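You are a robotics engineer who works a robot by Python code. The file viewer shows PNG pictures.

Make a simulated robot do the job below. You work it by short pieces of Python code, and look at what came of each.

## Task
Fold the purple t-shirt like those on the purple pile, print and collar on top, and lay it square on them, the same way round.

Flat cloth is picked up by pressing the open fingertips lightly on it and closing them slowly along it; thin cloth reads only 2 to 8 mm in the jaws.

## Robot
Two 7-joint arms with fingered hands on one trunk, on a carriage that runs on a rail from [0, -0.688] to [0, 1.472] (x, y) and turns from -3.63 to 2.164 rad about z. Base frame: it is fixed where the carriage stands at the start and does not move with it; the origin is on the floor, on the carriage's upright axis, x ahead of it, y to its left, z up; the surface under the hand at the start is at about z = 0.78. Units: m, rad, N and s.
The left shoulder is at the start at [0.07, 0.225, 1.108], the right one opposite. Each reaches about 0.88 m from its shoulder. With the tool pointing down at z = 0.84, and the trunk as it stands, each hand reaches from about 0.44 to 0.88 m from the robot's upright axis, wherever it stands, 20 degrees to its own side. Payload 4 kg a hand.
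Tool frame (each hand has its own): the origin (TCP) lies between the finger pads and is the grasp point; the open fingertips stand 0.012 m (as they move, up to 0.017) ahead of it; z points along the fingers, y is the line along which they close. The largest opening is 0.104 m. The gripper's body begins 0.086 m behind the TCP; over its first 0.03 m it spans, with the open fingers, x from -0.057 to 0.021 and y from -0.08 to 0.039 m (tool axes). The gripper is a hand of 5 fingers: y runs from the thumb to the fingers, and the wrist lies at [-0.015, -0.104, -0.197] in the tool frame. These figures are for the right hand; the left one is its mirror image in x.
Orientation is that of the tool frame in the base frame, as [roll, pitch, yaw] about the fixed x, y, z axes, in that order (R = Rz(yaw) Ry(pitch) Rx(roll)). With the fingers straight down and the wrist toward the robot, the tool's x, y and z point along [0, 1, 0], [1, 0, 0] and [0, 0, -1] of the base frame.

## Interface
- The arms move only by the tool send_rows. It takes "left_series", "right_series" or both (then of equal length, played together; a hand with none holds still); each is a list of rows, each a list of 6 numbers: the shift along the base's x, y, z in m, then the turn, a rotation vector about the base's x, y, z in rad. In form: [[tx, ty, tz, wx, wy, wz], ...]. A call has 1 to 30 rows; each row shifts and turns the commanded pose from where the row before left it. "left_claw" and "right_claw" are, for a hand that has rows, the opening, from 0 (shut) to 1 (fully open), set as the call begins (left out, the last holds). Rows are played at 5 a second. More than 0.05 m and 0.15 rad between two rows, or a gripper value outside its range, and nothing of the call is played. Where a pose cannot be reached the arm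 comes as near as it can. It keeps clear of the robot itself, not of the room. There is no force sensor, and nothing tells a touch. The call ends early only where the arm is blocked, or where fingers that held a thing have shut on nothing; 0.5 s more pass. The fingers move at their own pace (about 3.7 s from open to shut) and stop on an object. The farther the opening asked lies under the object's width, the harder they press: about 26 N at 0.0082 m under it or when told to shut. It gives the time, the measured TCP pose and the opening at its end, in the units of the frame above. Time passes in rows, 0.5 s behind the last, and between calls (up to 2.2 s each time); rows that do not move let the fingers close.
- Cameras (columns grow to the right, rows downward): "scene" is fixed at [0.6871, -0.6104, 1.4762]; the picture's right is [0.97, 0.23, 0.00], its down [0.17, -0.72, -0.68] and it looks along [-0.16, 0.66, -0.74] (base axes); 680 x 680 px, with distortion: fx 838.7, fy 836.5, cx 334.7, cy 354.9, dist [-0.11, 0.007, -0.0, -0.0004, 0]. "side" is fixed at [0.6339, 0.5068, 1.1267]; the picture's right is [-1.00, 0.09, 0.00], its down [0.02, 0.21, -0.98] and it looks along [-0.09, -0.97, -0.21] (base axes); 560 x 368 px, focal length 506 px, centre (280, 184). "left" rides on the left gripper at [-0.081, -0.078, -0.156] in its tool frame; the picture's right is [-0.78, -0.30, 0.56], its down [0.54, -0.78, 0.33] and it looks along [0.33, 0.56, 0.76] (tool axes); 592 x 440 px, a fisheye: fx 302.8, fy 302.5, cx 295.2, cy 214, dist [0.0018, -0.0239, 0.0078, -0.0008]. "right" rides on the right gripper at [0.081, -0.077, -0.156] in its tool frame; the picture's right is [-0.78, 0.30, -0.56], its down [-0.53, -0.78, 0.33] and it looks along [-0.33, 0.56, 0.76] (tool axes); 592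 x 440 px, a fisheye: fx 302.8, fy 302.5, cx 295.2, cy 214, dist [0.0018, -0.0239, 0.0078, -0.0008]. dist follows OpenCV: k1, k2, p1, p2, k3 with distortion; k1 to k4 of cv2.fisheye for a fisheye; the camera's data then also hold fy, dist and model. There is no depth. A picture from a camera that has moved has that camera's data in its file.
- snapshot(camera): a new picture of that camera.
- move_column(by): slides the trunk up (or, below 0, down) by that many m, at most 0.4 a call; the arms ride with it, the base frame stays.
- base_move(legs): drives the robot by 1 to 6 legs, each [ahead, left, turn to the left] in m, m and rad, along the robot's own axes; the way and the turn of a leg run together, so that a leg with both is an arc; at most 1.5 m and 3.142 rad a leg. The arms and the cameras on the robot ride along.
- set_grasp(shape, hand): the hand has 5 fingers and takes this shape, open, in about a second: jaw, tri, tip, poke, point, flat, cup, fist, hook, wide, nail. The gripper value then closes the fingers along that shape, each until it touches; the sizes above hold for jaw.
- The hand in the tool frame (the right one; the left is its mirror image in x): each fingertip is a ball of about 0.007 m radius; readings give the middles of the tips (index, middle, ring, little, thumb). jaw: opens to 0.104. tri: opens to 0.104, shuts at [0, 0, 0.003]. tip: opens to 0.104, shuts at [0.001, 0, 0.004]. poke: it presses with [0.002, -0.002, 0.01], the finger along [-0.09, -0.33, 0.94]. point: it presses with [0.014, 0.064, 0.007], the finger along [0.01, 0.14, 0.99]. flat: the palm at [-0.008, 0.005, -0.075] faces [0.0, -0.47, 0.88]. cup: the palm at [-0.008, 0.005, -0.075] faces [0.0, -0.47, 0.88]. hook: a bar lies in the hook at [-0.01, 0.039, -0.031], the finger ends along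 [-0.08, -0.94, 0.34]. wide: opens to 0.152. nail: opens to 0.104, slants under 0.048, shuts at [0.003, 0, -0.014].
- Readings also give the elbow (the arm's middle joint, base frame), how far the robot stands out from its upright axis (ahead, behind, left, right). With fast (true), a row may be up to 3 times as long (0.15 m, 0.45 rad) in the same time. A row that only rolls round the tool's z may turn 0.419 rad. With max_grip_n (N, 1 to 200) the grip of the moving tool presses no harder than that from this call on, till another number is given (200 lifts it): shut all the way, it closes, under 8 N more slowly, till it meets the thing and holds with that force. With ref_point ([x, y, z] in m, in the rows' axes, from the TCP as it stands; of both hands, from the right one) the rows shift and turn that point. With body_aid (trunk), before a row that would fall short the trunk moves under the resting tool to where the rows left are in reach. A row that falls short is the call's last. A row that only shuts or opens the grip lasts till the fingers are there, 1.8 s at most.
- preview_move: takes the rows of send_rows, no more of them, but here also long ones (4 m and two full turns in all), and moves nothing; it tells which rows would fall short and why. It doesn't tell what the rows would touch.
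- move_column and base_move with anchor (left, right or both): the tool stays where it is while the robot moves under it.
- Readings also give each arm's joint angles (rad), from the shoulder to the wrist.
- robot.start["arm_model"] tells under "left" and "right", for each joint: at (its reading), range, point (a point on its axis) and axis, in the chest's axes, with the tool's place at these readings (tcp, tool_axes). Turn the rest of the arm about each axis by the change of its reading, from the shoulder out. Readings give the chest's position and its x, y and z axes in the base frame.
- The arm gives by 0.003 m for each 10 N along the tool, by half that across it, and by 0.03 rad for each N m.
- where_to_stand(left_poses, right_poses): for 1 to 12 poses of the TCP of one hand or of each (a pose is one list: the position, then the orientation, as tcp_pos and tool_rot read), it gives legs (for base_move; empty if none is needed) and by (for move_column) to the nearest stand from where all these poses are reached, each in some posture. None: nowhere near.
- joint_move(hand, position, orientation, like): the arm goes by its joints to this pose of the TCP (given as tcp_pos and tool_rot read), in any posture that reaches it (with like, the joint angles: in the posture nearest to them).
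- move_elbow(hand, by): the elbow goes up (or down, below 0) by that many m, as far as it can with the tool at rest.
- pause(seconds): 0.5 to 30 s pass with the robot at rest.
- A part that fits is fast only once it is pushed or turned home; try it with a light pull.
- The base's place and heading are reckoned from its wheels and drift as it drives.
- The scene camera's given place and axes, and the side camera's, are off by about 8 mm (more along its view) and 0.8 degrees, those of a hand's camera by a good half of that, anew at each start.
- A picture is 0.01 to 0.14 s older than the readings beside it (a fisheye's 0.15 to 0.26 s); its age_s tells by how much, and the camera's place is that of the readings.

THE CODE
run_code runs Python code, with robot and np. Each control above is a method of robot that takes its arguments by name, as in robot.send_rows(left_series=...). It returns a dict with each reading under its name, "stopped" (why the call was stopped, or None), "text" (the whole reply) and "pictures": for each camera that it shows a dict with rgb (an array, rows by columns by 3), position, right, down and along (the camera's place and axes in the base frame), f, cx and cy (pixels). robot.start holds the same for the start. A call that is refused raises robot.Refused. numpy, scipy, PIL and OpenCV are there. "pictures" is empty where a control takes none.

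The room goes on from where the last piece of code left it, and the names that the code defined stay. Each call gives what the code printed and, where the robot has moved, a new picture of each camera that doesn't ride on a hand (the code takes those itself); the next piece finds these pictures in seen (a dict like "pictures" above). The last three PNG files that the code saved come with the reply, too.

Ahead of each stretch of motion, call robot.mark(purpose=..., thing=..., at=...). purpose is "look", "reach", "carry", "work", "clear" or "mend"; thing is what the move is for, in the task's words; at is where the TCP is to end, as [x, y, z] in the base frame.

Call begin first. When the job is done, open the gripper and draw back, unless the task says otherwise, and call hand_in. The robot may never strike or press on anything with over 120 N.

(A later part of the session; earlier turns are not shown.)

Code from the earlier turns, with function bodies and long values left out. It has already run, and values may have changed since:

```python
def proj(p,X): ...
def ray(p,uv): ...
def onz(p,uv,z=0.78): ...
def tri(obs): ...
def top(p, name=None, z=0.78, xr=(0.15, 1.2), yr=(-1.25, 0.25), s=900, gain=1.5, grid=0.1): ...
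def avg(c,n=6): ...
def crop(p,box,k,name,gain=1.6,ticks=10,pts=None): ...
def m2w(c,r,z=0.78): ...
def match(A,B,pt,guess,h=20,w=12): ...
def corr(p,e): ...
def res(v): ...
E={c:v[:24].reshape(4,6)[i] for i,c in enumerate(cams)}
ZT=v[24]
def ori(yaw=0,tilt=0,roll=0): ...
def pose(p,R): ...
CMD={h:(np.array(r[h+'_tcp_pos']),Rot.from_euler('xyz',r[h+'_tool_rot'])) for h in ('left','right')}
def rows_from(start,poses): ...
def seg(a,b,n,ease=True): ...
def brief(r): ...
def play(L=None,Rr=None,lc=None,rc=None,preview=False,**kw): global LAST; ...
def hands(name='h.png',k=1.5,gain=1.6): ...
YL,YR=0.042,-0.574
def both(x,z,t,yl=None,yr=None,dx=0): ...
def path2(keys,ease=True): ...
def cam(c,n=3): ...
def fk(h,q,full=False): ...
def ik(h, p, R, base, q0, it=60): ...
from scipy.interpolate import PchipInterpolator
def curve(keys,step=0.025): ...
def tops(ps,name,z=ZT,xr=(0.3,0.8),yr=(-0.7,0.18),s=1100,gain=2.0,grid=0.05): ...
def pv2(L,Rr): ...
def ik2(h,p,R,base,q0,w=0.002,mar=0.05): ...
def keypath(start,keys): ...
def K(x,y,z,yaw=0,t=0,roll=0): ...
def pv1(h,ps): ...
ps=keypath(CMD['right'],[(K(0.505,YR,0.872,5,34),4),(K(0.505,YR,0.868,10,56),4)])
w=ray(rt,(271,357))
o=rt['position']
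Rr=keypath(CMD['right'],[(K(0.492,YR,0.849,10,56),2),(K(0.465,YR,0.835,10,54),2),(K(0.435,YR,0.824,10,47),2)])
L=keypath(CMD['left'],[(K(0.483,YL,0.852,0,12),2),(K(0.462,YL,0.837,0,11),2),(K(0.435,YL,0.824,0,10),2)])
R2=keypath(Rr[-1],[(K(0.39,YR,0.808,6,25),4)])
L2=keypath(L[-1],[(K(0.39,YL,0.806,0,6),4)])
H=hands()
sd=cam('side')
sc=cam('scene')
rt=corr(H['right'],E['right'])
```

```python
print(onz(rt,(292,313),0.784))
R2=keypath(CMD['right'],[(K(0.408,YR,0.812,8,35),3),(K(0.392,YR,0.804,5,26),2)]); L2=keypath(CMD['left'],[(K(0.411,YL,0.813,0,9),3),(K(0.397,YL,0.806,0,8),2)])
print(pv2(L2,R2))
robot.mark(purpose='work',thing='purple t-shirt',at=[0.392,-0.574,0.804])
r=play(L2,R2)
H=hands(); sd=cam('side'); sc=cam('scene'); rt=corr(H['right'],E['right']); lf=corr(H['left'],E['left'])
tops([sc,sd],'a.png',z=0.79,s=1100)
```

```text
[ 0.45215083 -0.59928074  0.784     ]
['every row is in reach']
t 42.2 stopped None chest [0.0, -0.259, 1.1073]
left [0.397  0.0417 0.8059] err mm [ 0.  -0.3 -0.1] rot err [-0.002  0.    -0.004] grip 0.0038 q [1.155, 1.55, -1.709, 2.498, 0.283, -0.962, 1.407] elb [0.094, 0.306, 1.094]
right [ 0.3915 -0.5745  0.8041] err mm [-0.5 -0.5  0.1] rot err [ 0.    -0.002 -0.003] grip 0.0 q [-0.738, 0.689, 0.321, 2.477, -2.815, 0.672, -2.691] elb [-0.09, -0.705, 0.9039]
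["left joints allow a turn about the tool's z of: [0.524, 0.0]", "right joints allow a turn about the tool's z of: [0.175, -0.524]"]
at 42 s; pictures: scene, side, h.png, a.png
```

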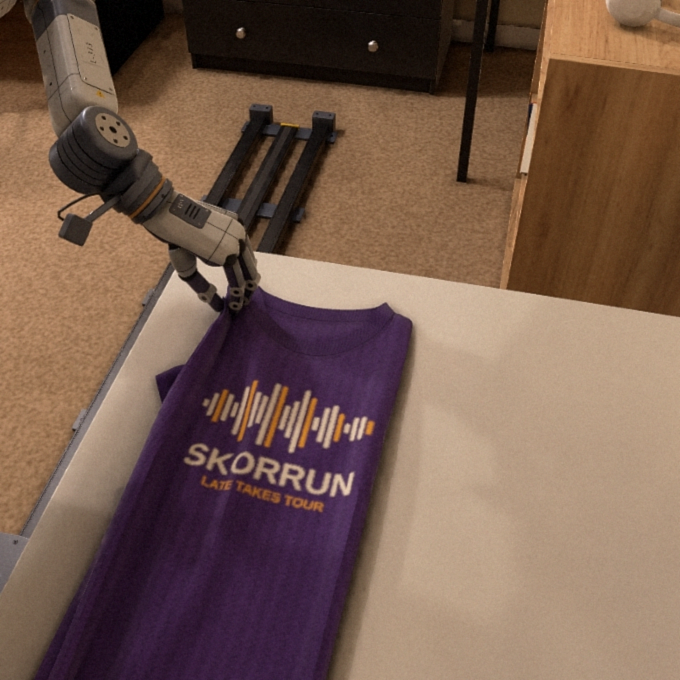

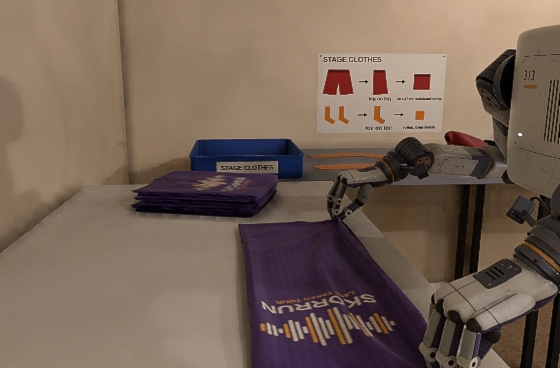

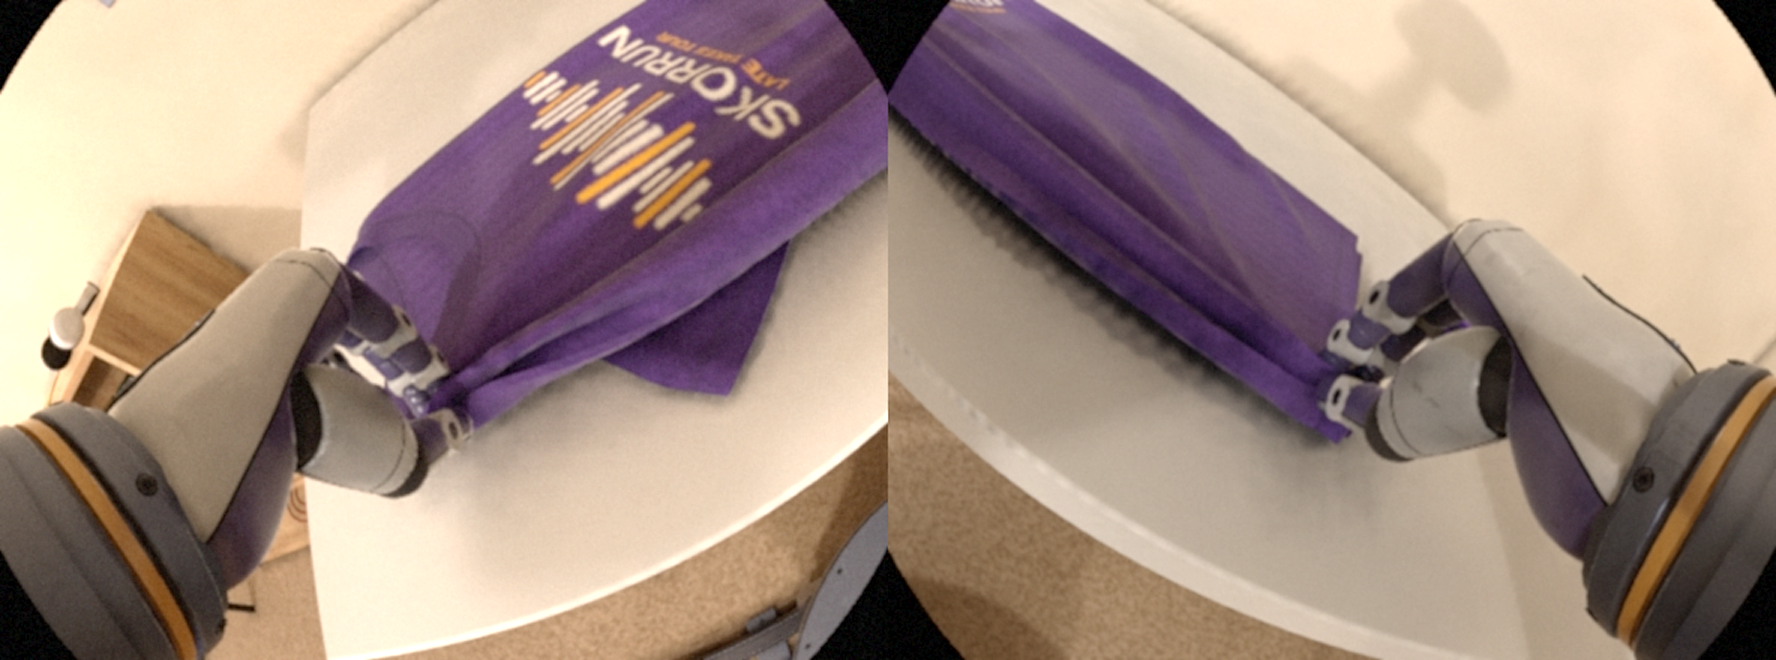

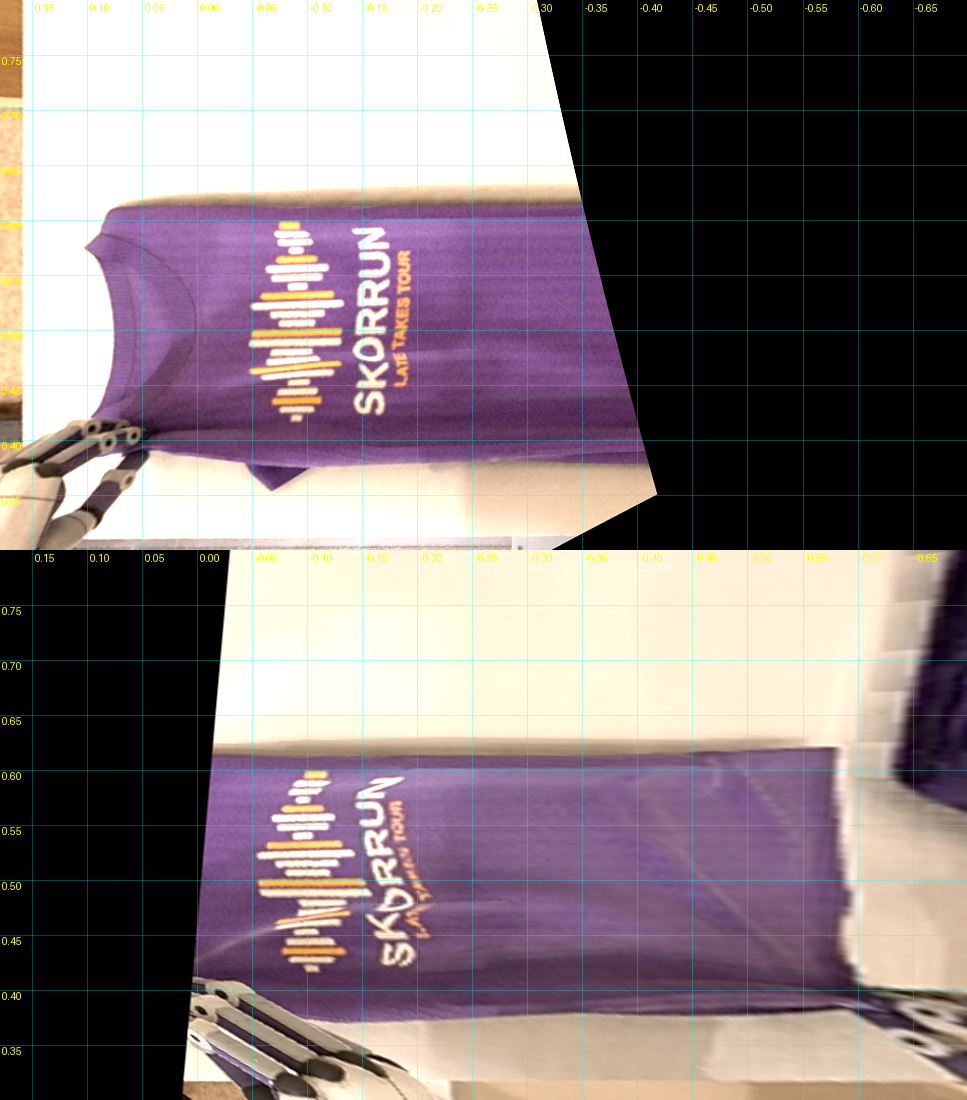

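```python
def curve2(keys,step=0.022):
    # keys: x,z,left tilt,right tilt,right yaw
    A=np.array(keys,float); s=np.r_[0,np.cumsum(np.hypot(np.diff(A[:,0]),np.diff(A[:,1]))+0.0028*np.abs(np.diff(A[:,3]))*(np.abs(np.diff(A[:,3]))*0.0028>np.hypot(np.diff(A[:,0]),np.diff(A[:,1]))))]
    f=PchipInterpolator(s,A); n=int(np.ceil(s[-1]/step))
    t=np.arange(1,n+1)/n; t=0.8*t+0.2*(3*t*t-2*t**3)
    V=[f(u*s[-1]) for u in t]
    return [K(v[0],YL,v[1],0,v[2]) for v in V],[K(v[0],YR,v[1],v[4],v[3]) for v in V]
L,Rr=curve2([(0.395,0.805,8,26,5),(0.50,0.925,15,30,6),(0.59,1.03,20,33,6),(0.63,1.07,22,35,6),(0.67,1.075,22,35,6)],0.027)
Ld,Rd=curve2([(0.67,1.075,22,35,6),(0.635,1.01,22,38,7),(0.59,1.0,20,42,8),(0.52,0.935,16,52,10),(0.47,0.87,12,57,10),(0.455,0.85,10,56,10),(0.42,0.825,6,44,9),(0.388,0.805,3,28,6)],0.04)
print(len(L),len(Ld),pv2(L+Ld,Rr+Rd))
```

```text
15 12 ['every row is in reach']
at 42 s; pictures: scene, side
```

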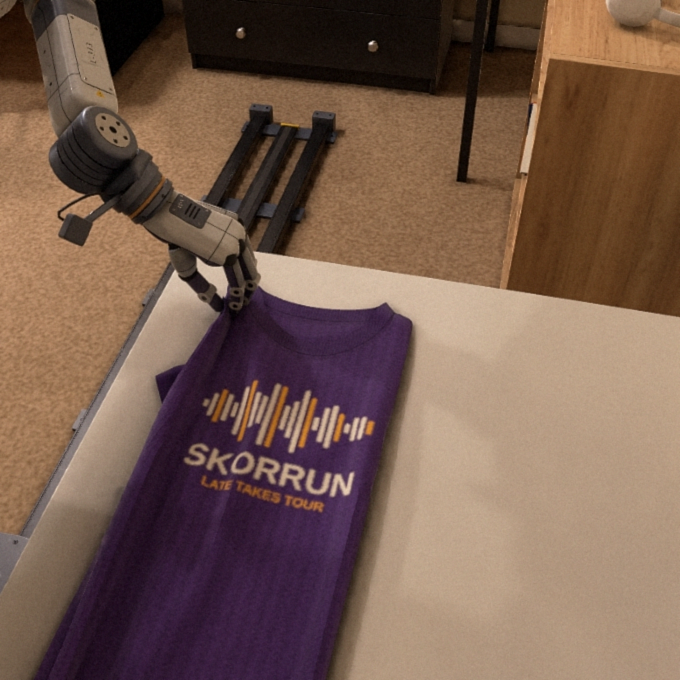

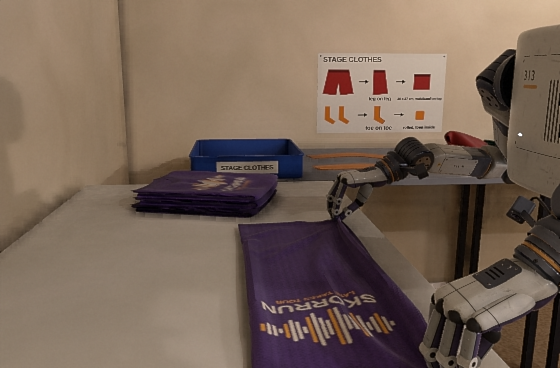

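```python
robot.mark(purpose='mend',thing='purple t-shirt',at=[0.67,-0.574,1.075])
r=play(L,Rr)
H=hands(); sd=cam('side'); sc=cam('scene'); rt=corr(H['right'],E['right']); lf=corr(H['left'],E['left'])
tops([sc,sd],'a.png',z=ZT,s=1100)
```

```text
t 45.9 stopped None chest [-0.0001, -0.259, 1.1083]
left [0.6696 0.0411 1.0748] err mm [-0.4 -0.9 -0.2] rot err [ 0.005  0.001 -0.003] grip 0.0038 q [1.702, 1.04, -1.412, 1.758, 0.97, -1.065, 0.834] elb [0.257, 0.249, 1.136]
right [ 0.6703 -0.5743  1.0747] err mm [ 0.3 -0.3 -0.3] rot err [0.004 0.004 0.001] grip 0.0 q [0.887, 0.869, -0.384, 1.85, -2.424, 1.101, -2.707] elb [0.256, -0.739, 0.98]
["left joints allow a turn about the tool's z of: [2.967, -2.618]", "right joints allow a turn about the tool's z of: [5.76, -0.175]"]
at 48 s; pictures: scene, side, h.png, a.png
```

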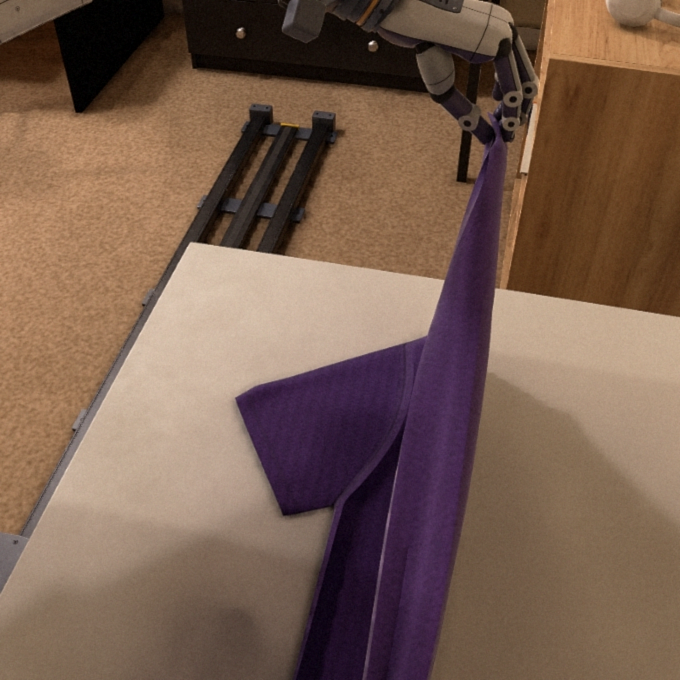

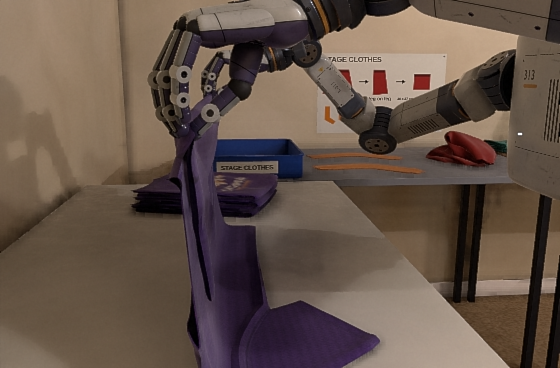

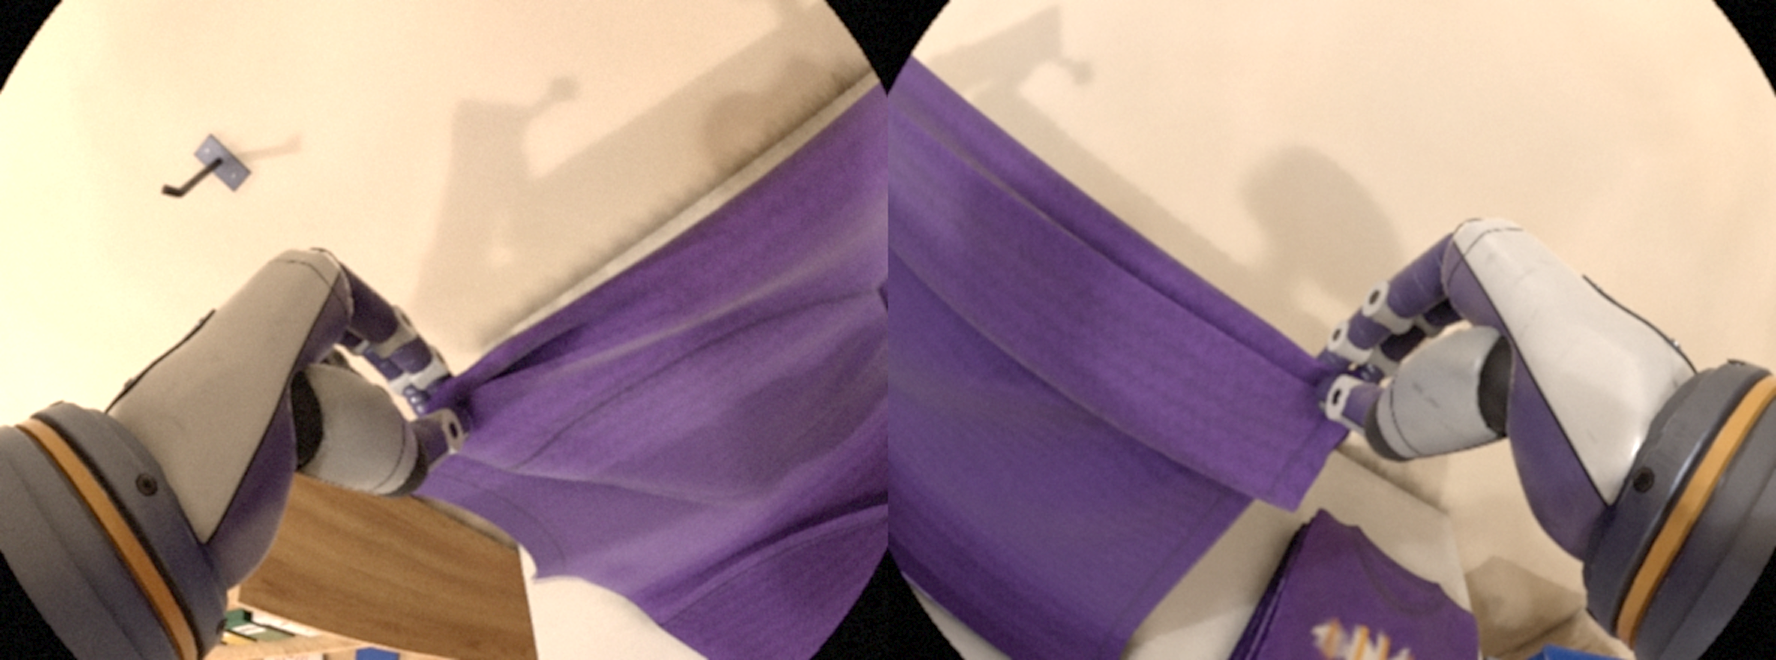

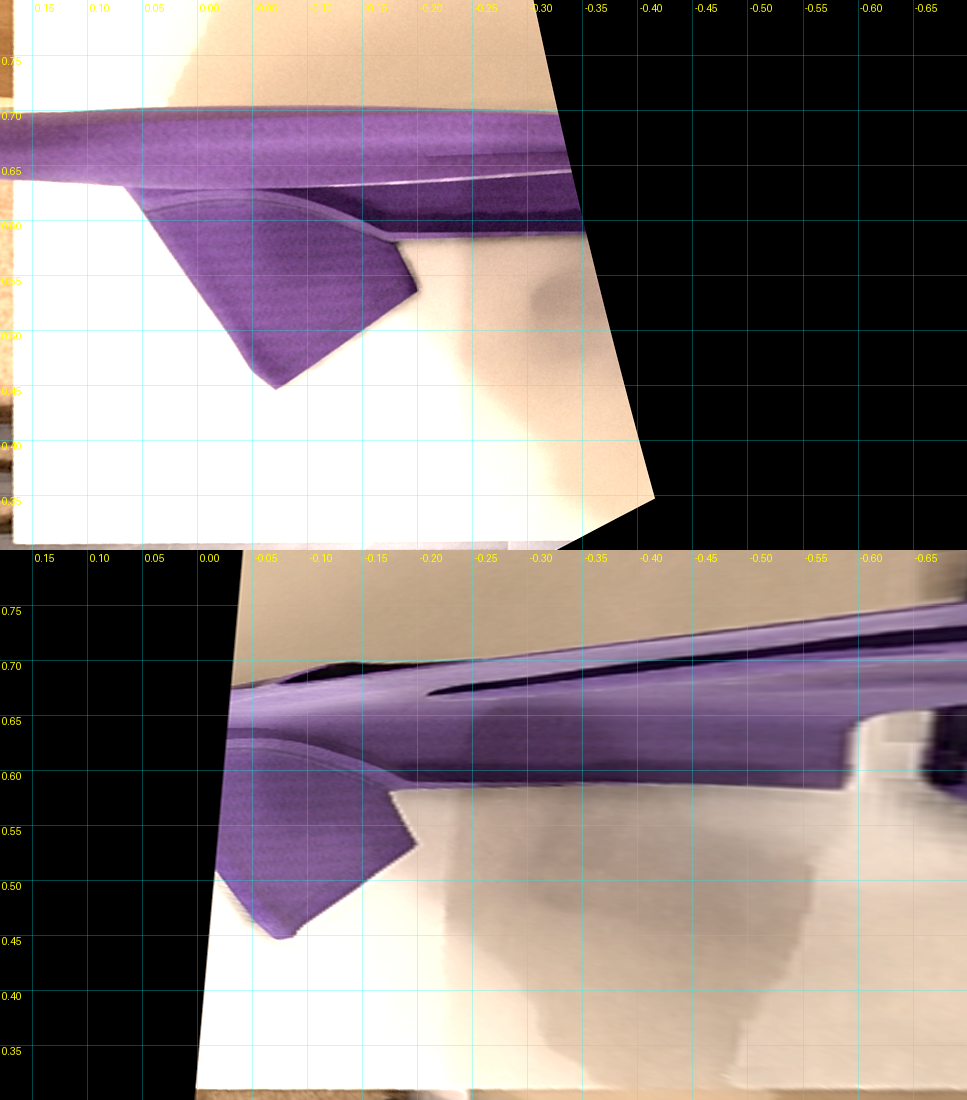

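```python
robot.mark(purpose='mend',thing='purple t-shirt',at=[0.56,-0.574,0.923])
L,Rr=curve2([(0.67,1.075,22,35,6),(0.676,1.025,22,38,7),(0.642,1.001,20,42,8),(0.56,0.923,17,52,10)],0.02)
print(pv2(L,Rr))
r=play(L,Rr)
H=hands(); sd=cam('side'); sc=cam('scene'); rt=corr(H['right'],E['right']); lf=corr(H['left'],E['left'])
tops([sc,sd],'a.png',z=0.795,s=1100)
```

```text
['every row is in reach']
t 50.1 stopped None chest [-0.0004, -0.2589, 1.1075]
left [0.5594 0.0416 0.9232] err mm [-0.6 -0.4  0.2] rot err [-0.002 -0.005 -0.004] grip 0.0038 q [1.421, 1.299, -1.494, 2.168, 0.67, -0.991, 1.138] elb [0.179, 0.288, 1.093]
right [ 0.5602 -0.5748  0.9227] err mm [ 0.2 -0.8 -0.3] rot err [ 0.    -0.    -0.001] grip 0.0 q [-0.141, 0.794, 0.087, 2.169, -2.84, 0.405, -2.62] elb [0.0561, -0.728, 0.87]
["left joints allow a turn about the tool's z of: [3.84, -1.92]", "right joints allow a turn about the tool's z of: [0.524, -0.698]"]
at 51 s; pictures: scene, side, h.png, a.png
```

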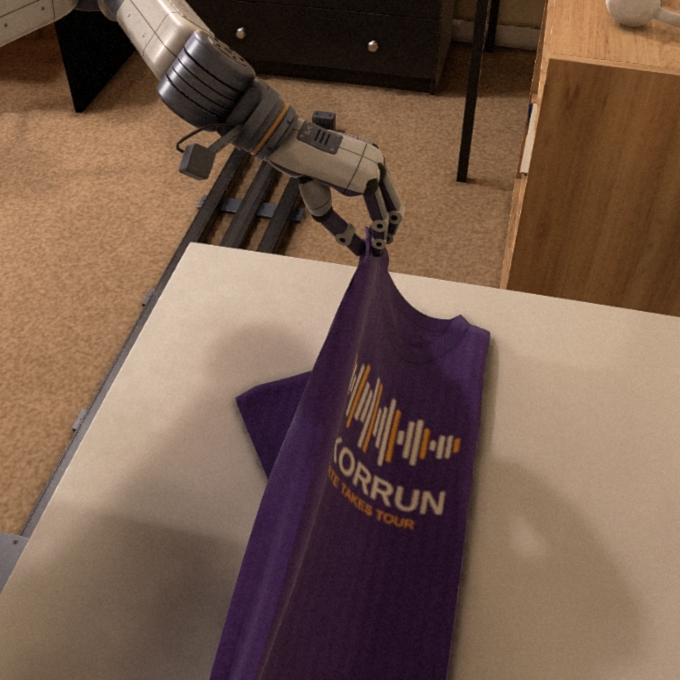

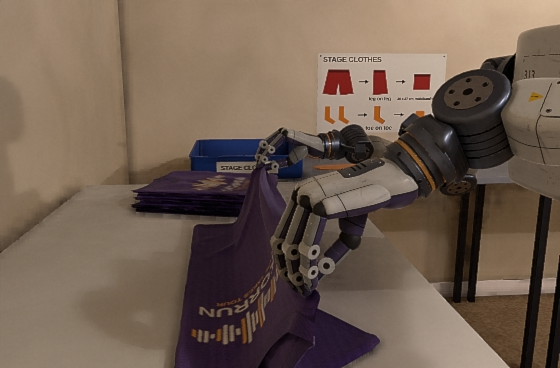

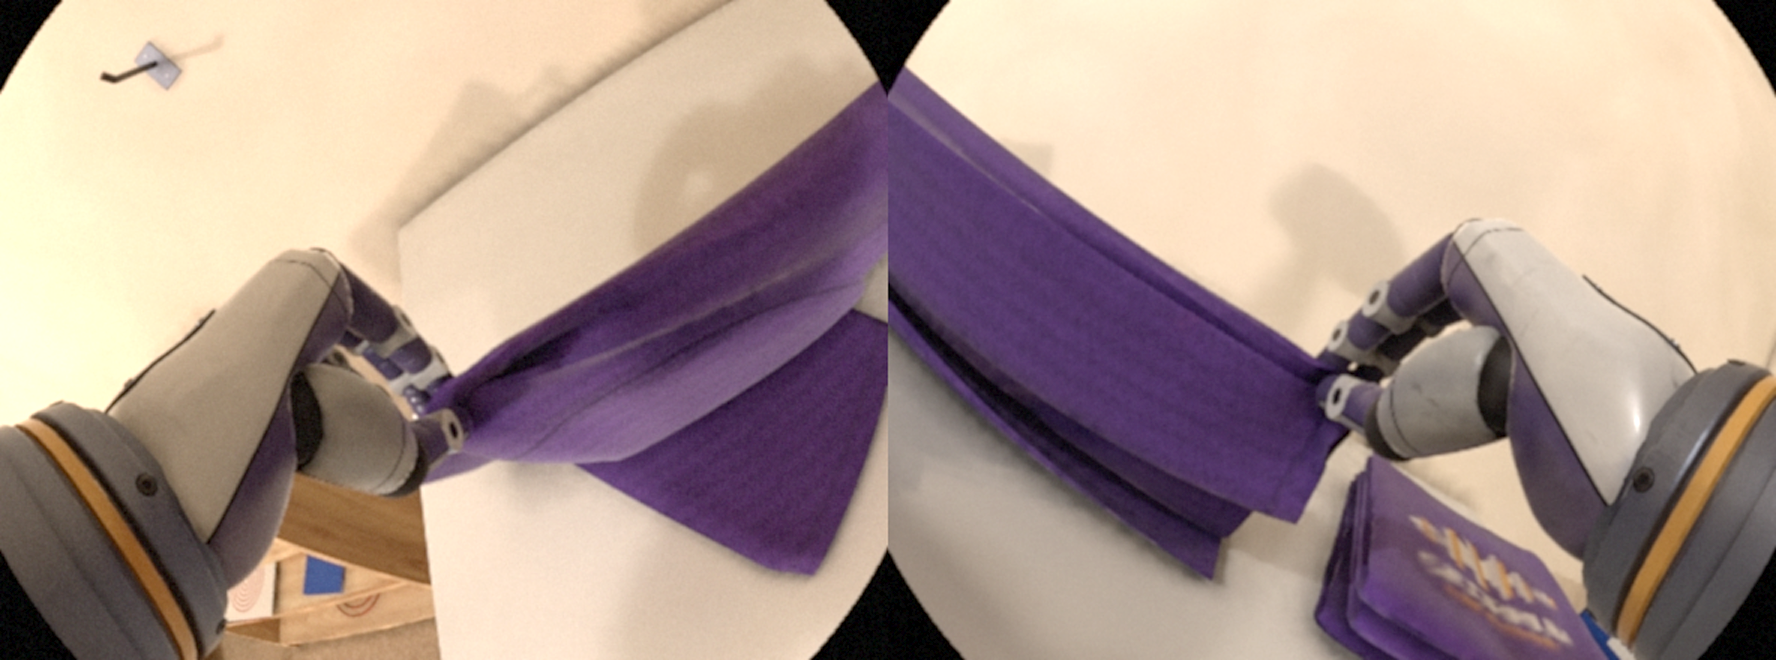

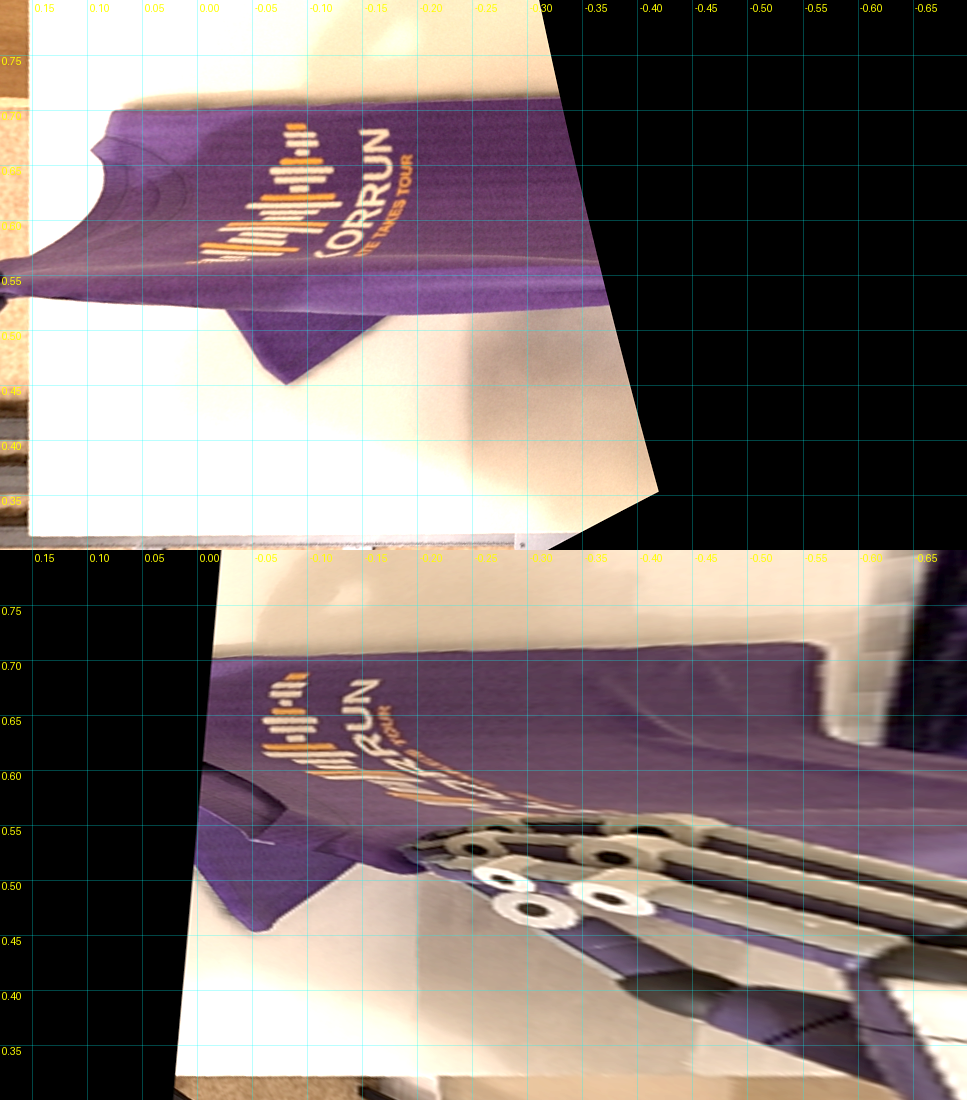

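```python
robot.mark(purpose='work',thing='purple t-shirt',at=[0.45,-0.574,0.828])
L,Rr=curve2([(0.56,0.923,17,52,10),(0.525,0.895,16,56,10),(0.50,0.858,14,58,10),(0.478,0.840,12,56,10),(0.45,0.828,11,50,10)],0.018)
print(pv2(L,Rr))
r=play(L,Rr)
H=hands(); sd=cam('side'); sc=cam('scene'); rt=corr(H['right'],E['right']); lf=corr(H['left'],E['left'])
tops([sc,sd],'a.png',z=0.795,s=1100)
```

```text
['every row is in reach']
t 52.9 stopped None chest [0.0003, -0.259, 1.1074]
left [0.4504 0.0419 0.8273] err mm [ 0.4 -0.1 -0.7] rot err [ 0.     0.003 -0.002] grip 0.0038 q [1.175, 1.464, -1.592, 2.396, 0.393, -0.967, 1.34] elb [0.121, 0.302, 1.086]
right [ 0.4505 -0.5742  0.8272] err mm [ 0.5 -0.2 -0.8] rot err [ 0.003  0.001 -0.001] grip 0.0 q [-0.634, 0.611, 0.237, 2.25, -2.862, 0.11, -2.787] elb [-0.078, -0.683, 0.874]
["left joints allow a turn about the tool's z of: [0.524, -1.745]", "right joints allow a turn about the tool's z of: [0.698, -0.698]"]
at 53 s; pictures: scene, side, h.png, a.png
```

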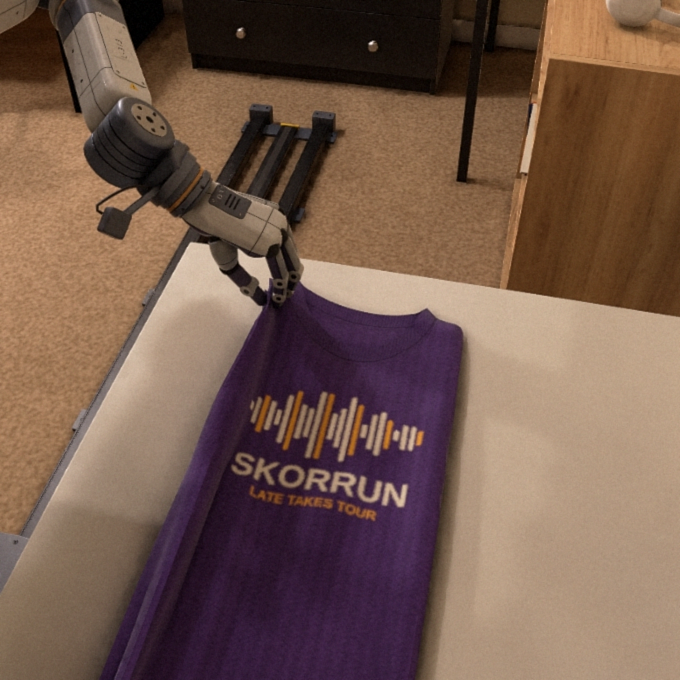

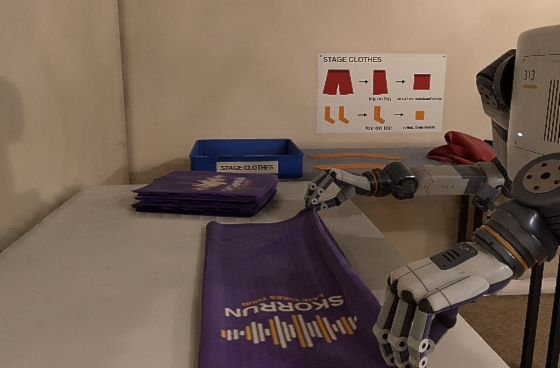

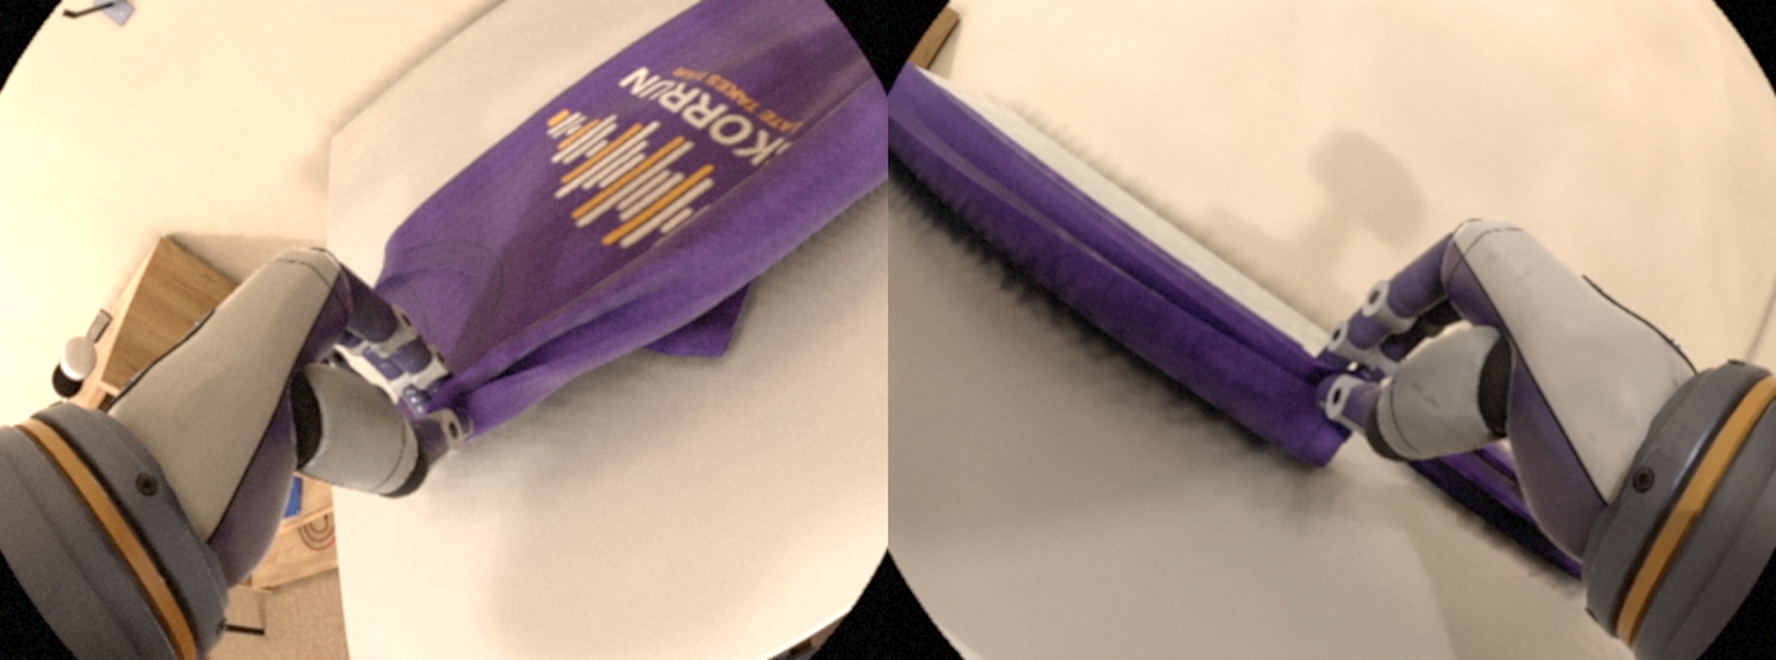

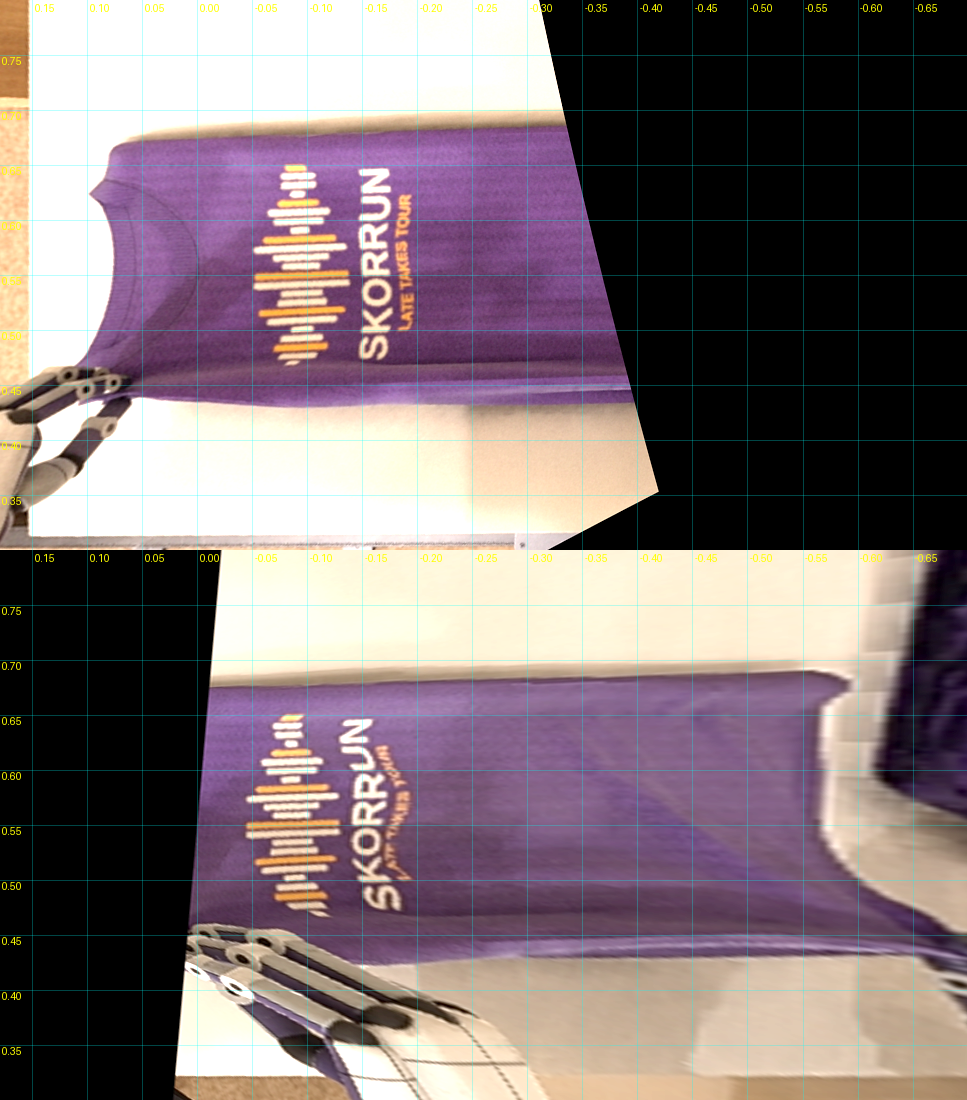

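```python
robot.mark(purpose='work',thing='purple t-shirt',at=[0.441,-0.574,0.806])
L=seg(CMD['left'],K(0.441,YL,0.807,0,13),3); Rr=seg(CMD['right'],K(0.441,YR,0.807,6,32),3)
Lo=[L[-1]]*3+seg(L[-1],K(0.425,YL+0.005,0.87,0,10),4); Ro=[Rr[-1]]*3+seg(Rr[-1],K(0.41,YR-0.005,0.87,5,25),4)
print(pv2(L+Lo,Rr+Ro))
r=play(L,Rr)
H=hands()
```

```text
['right hand would fall short: row 10 (row 10: joint 4 at its end (1 is at the shoulder); short by 0.015 m and 0.017 rad; the last pose is in reach with the trunk moved by 0.05 m; with body_aid the robot looks for a place from which the rows are in reach)']
t 54.3 stopped None chest [-0.0002, -0.2589, 1.1075]
left [0.4405 0.0413 0.8073] err mm [-0.5 -0.7  0.3] rot err [ 0.     0.    -0.004] grip 0.0038 q [1.098, 1.47, -1.63, 2.405, 0.208, -0.941, 1.45] elb [0.118, 0.302, 1.082]
right [ 0.4412 -0.5745  0.8071] err mm [ 0.2 -0.5  0.1] rot err [ 0.003 -0.002 -0.002] grip 0.0 q [-0.565, 0.681, 0.225, 2.356, -2.827, 0.588, -2.726] elb [-0.054, -0.701, 0.876]
["left joints allow a turn about the tool's z of: [0.524, -1.745]", "right joints allow a turn about the tool's z of: [0.349, -0.698]"]
at 55 s; pictures: scene, side, h.png
```

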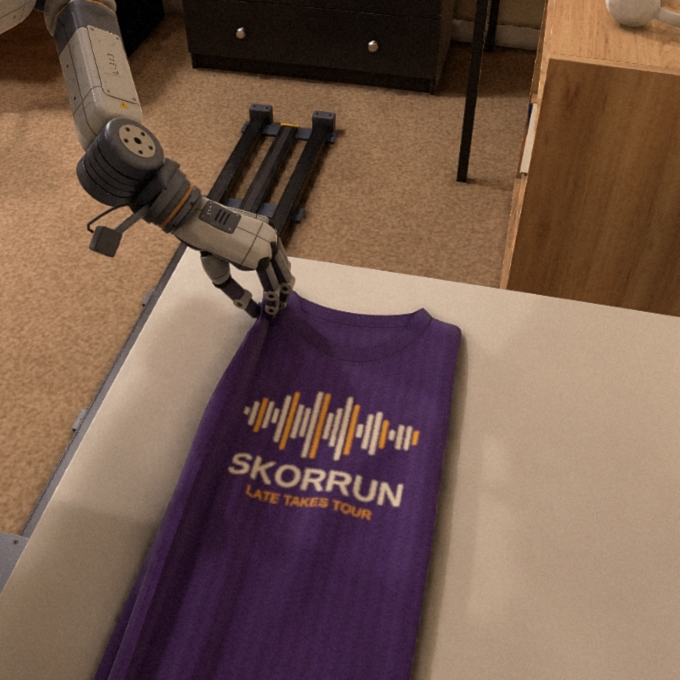

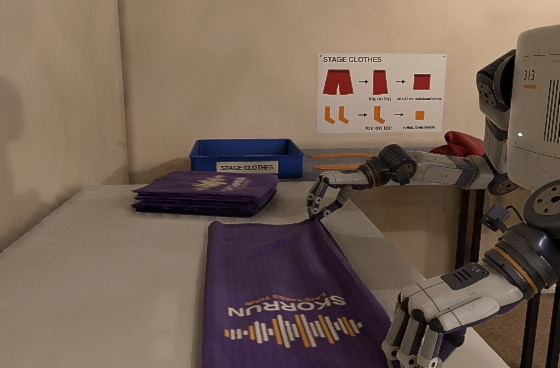

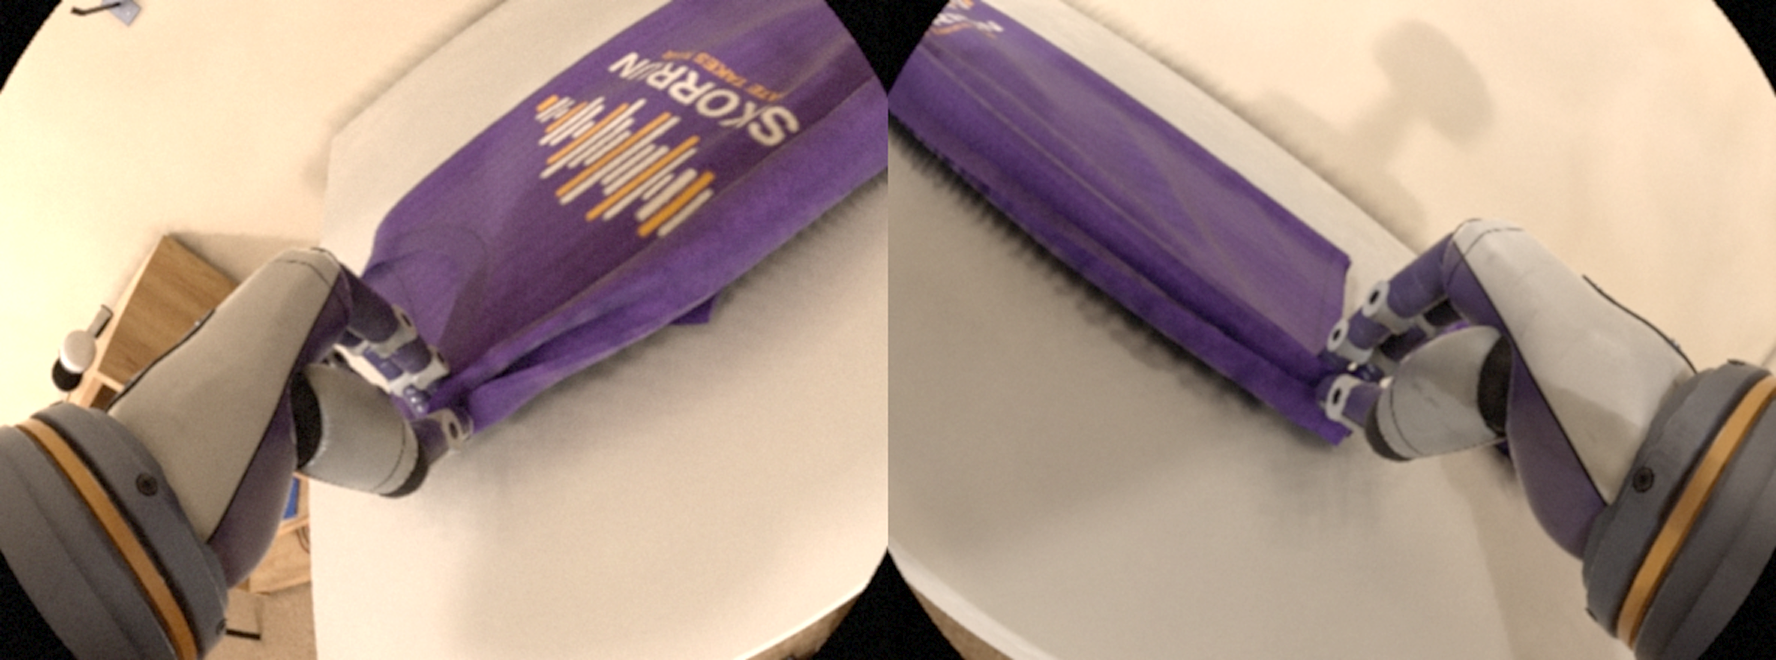

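```python
robot.mark(purpose='clear',thing='purple t-shirt',at=[0.425,-0.58,0.90])
Lo=seg(CMD['left'],K(0.438,YL,0.811,0,13),6,False); Ro=seg(CMD['right'],K(0.437,YR,0.812,6,31),6,False)
Lo+=seg(Lo[-1],K(0.428,YL+0.005,0.90,0,5),5); Ro+=seg(Ro[-1],K(0.428,YR-0.005,0.90,5,18),5)
print(pv2(Lo,Ro))
r=play(Lo,Ro,lc=0.45,rc=0.45)
H=hands(); sd=cam('side'); sc=cam('scene'); rt=corr(H['right'],E['right']); lf=corr(H['left'],E['left'])
tops([sc,lf,rt],'a.png',z=0.792,s=1000,xr=(0.33,0.75))
```

```text
['every row is in reach']
t 57.4 stopped None chest [0.0002, -0.2589, 1.1081]
left [0.4283 0.0465 0.9   ] err mm [ 0.3 -0.5  0. ] rot err [ 0.002  0.004 -0.002] grip 0.0456 q [1.314, 1.539, -1.398, 2.468, 0.866, -1.124, 1.091] elb [0.1, 0.305, 1.104]
right [ 0.4298 -0.5807  0.8986] err mm [ 1.8 -1.7 -1.4] rot err [-0.     0.006  0.002] grip 0.0467 q [-0.391, 1.03, 0.403, 2.508, -2.424, 1.124, -2.548] elb [0.023, -0.779, 0.945]
["left joints allow a turn about the tool's z of: [4.014, -1.745]", "right joints allow a turn about the tool's z of: [0.0, -0.349]"]
at 57 s; pictures: scene, side, h.png, a.png
```

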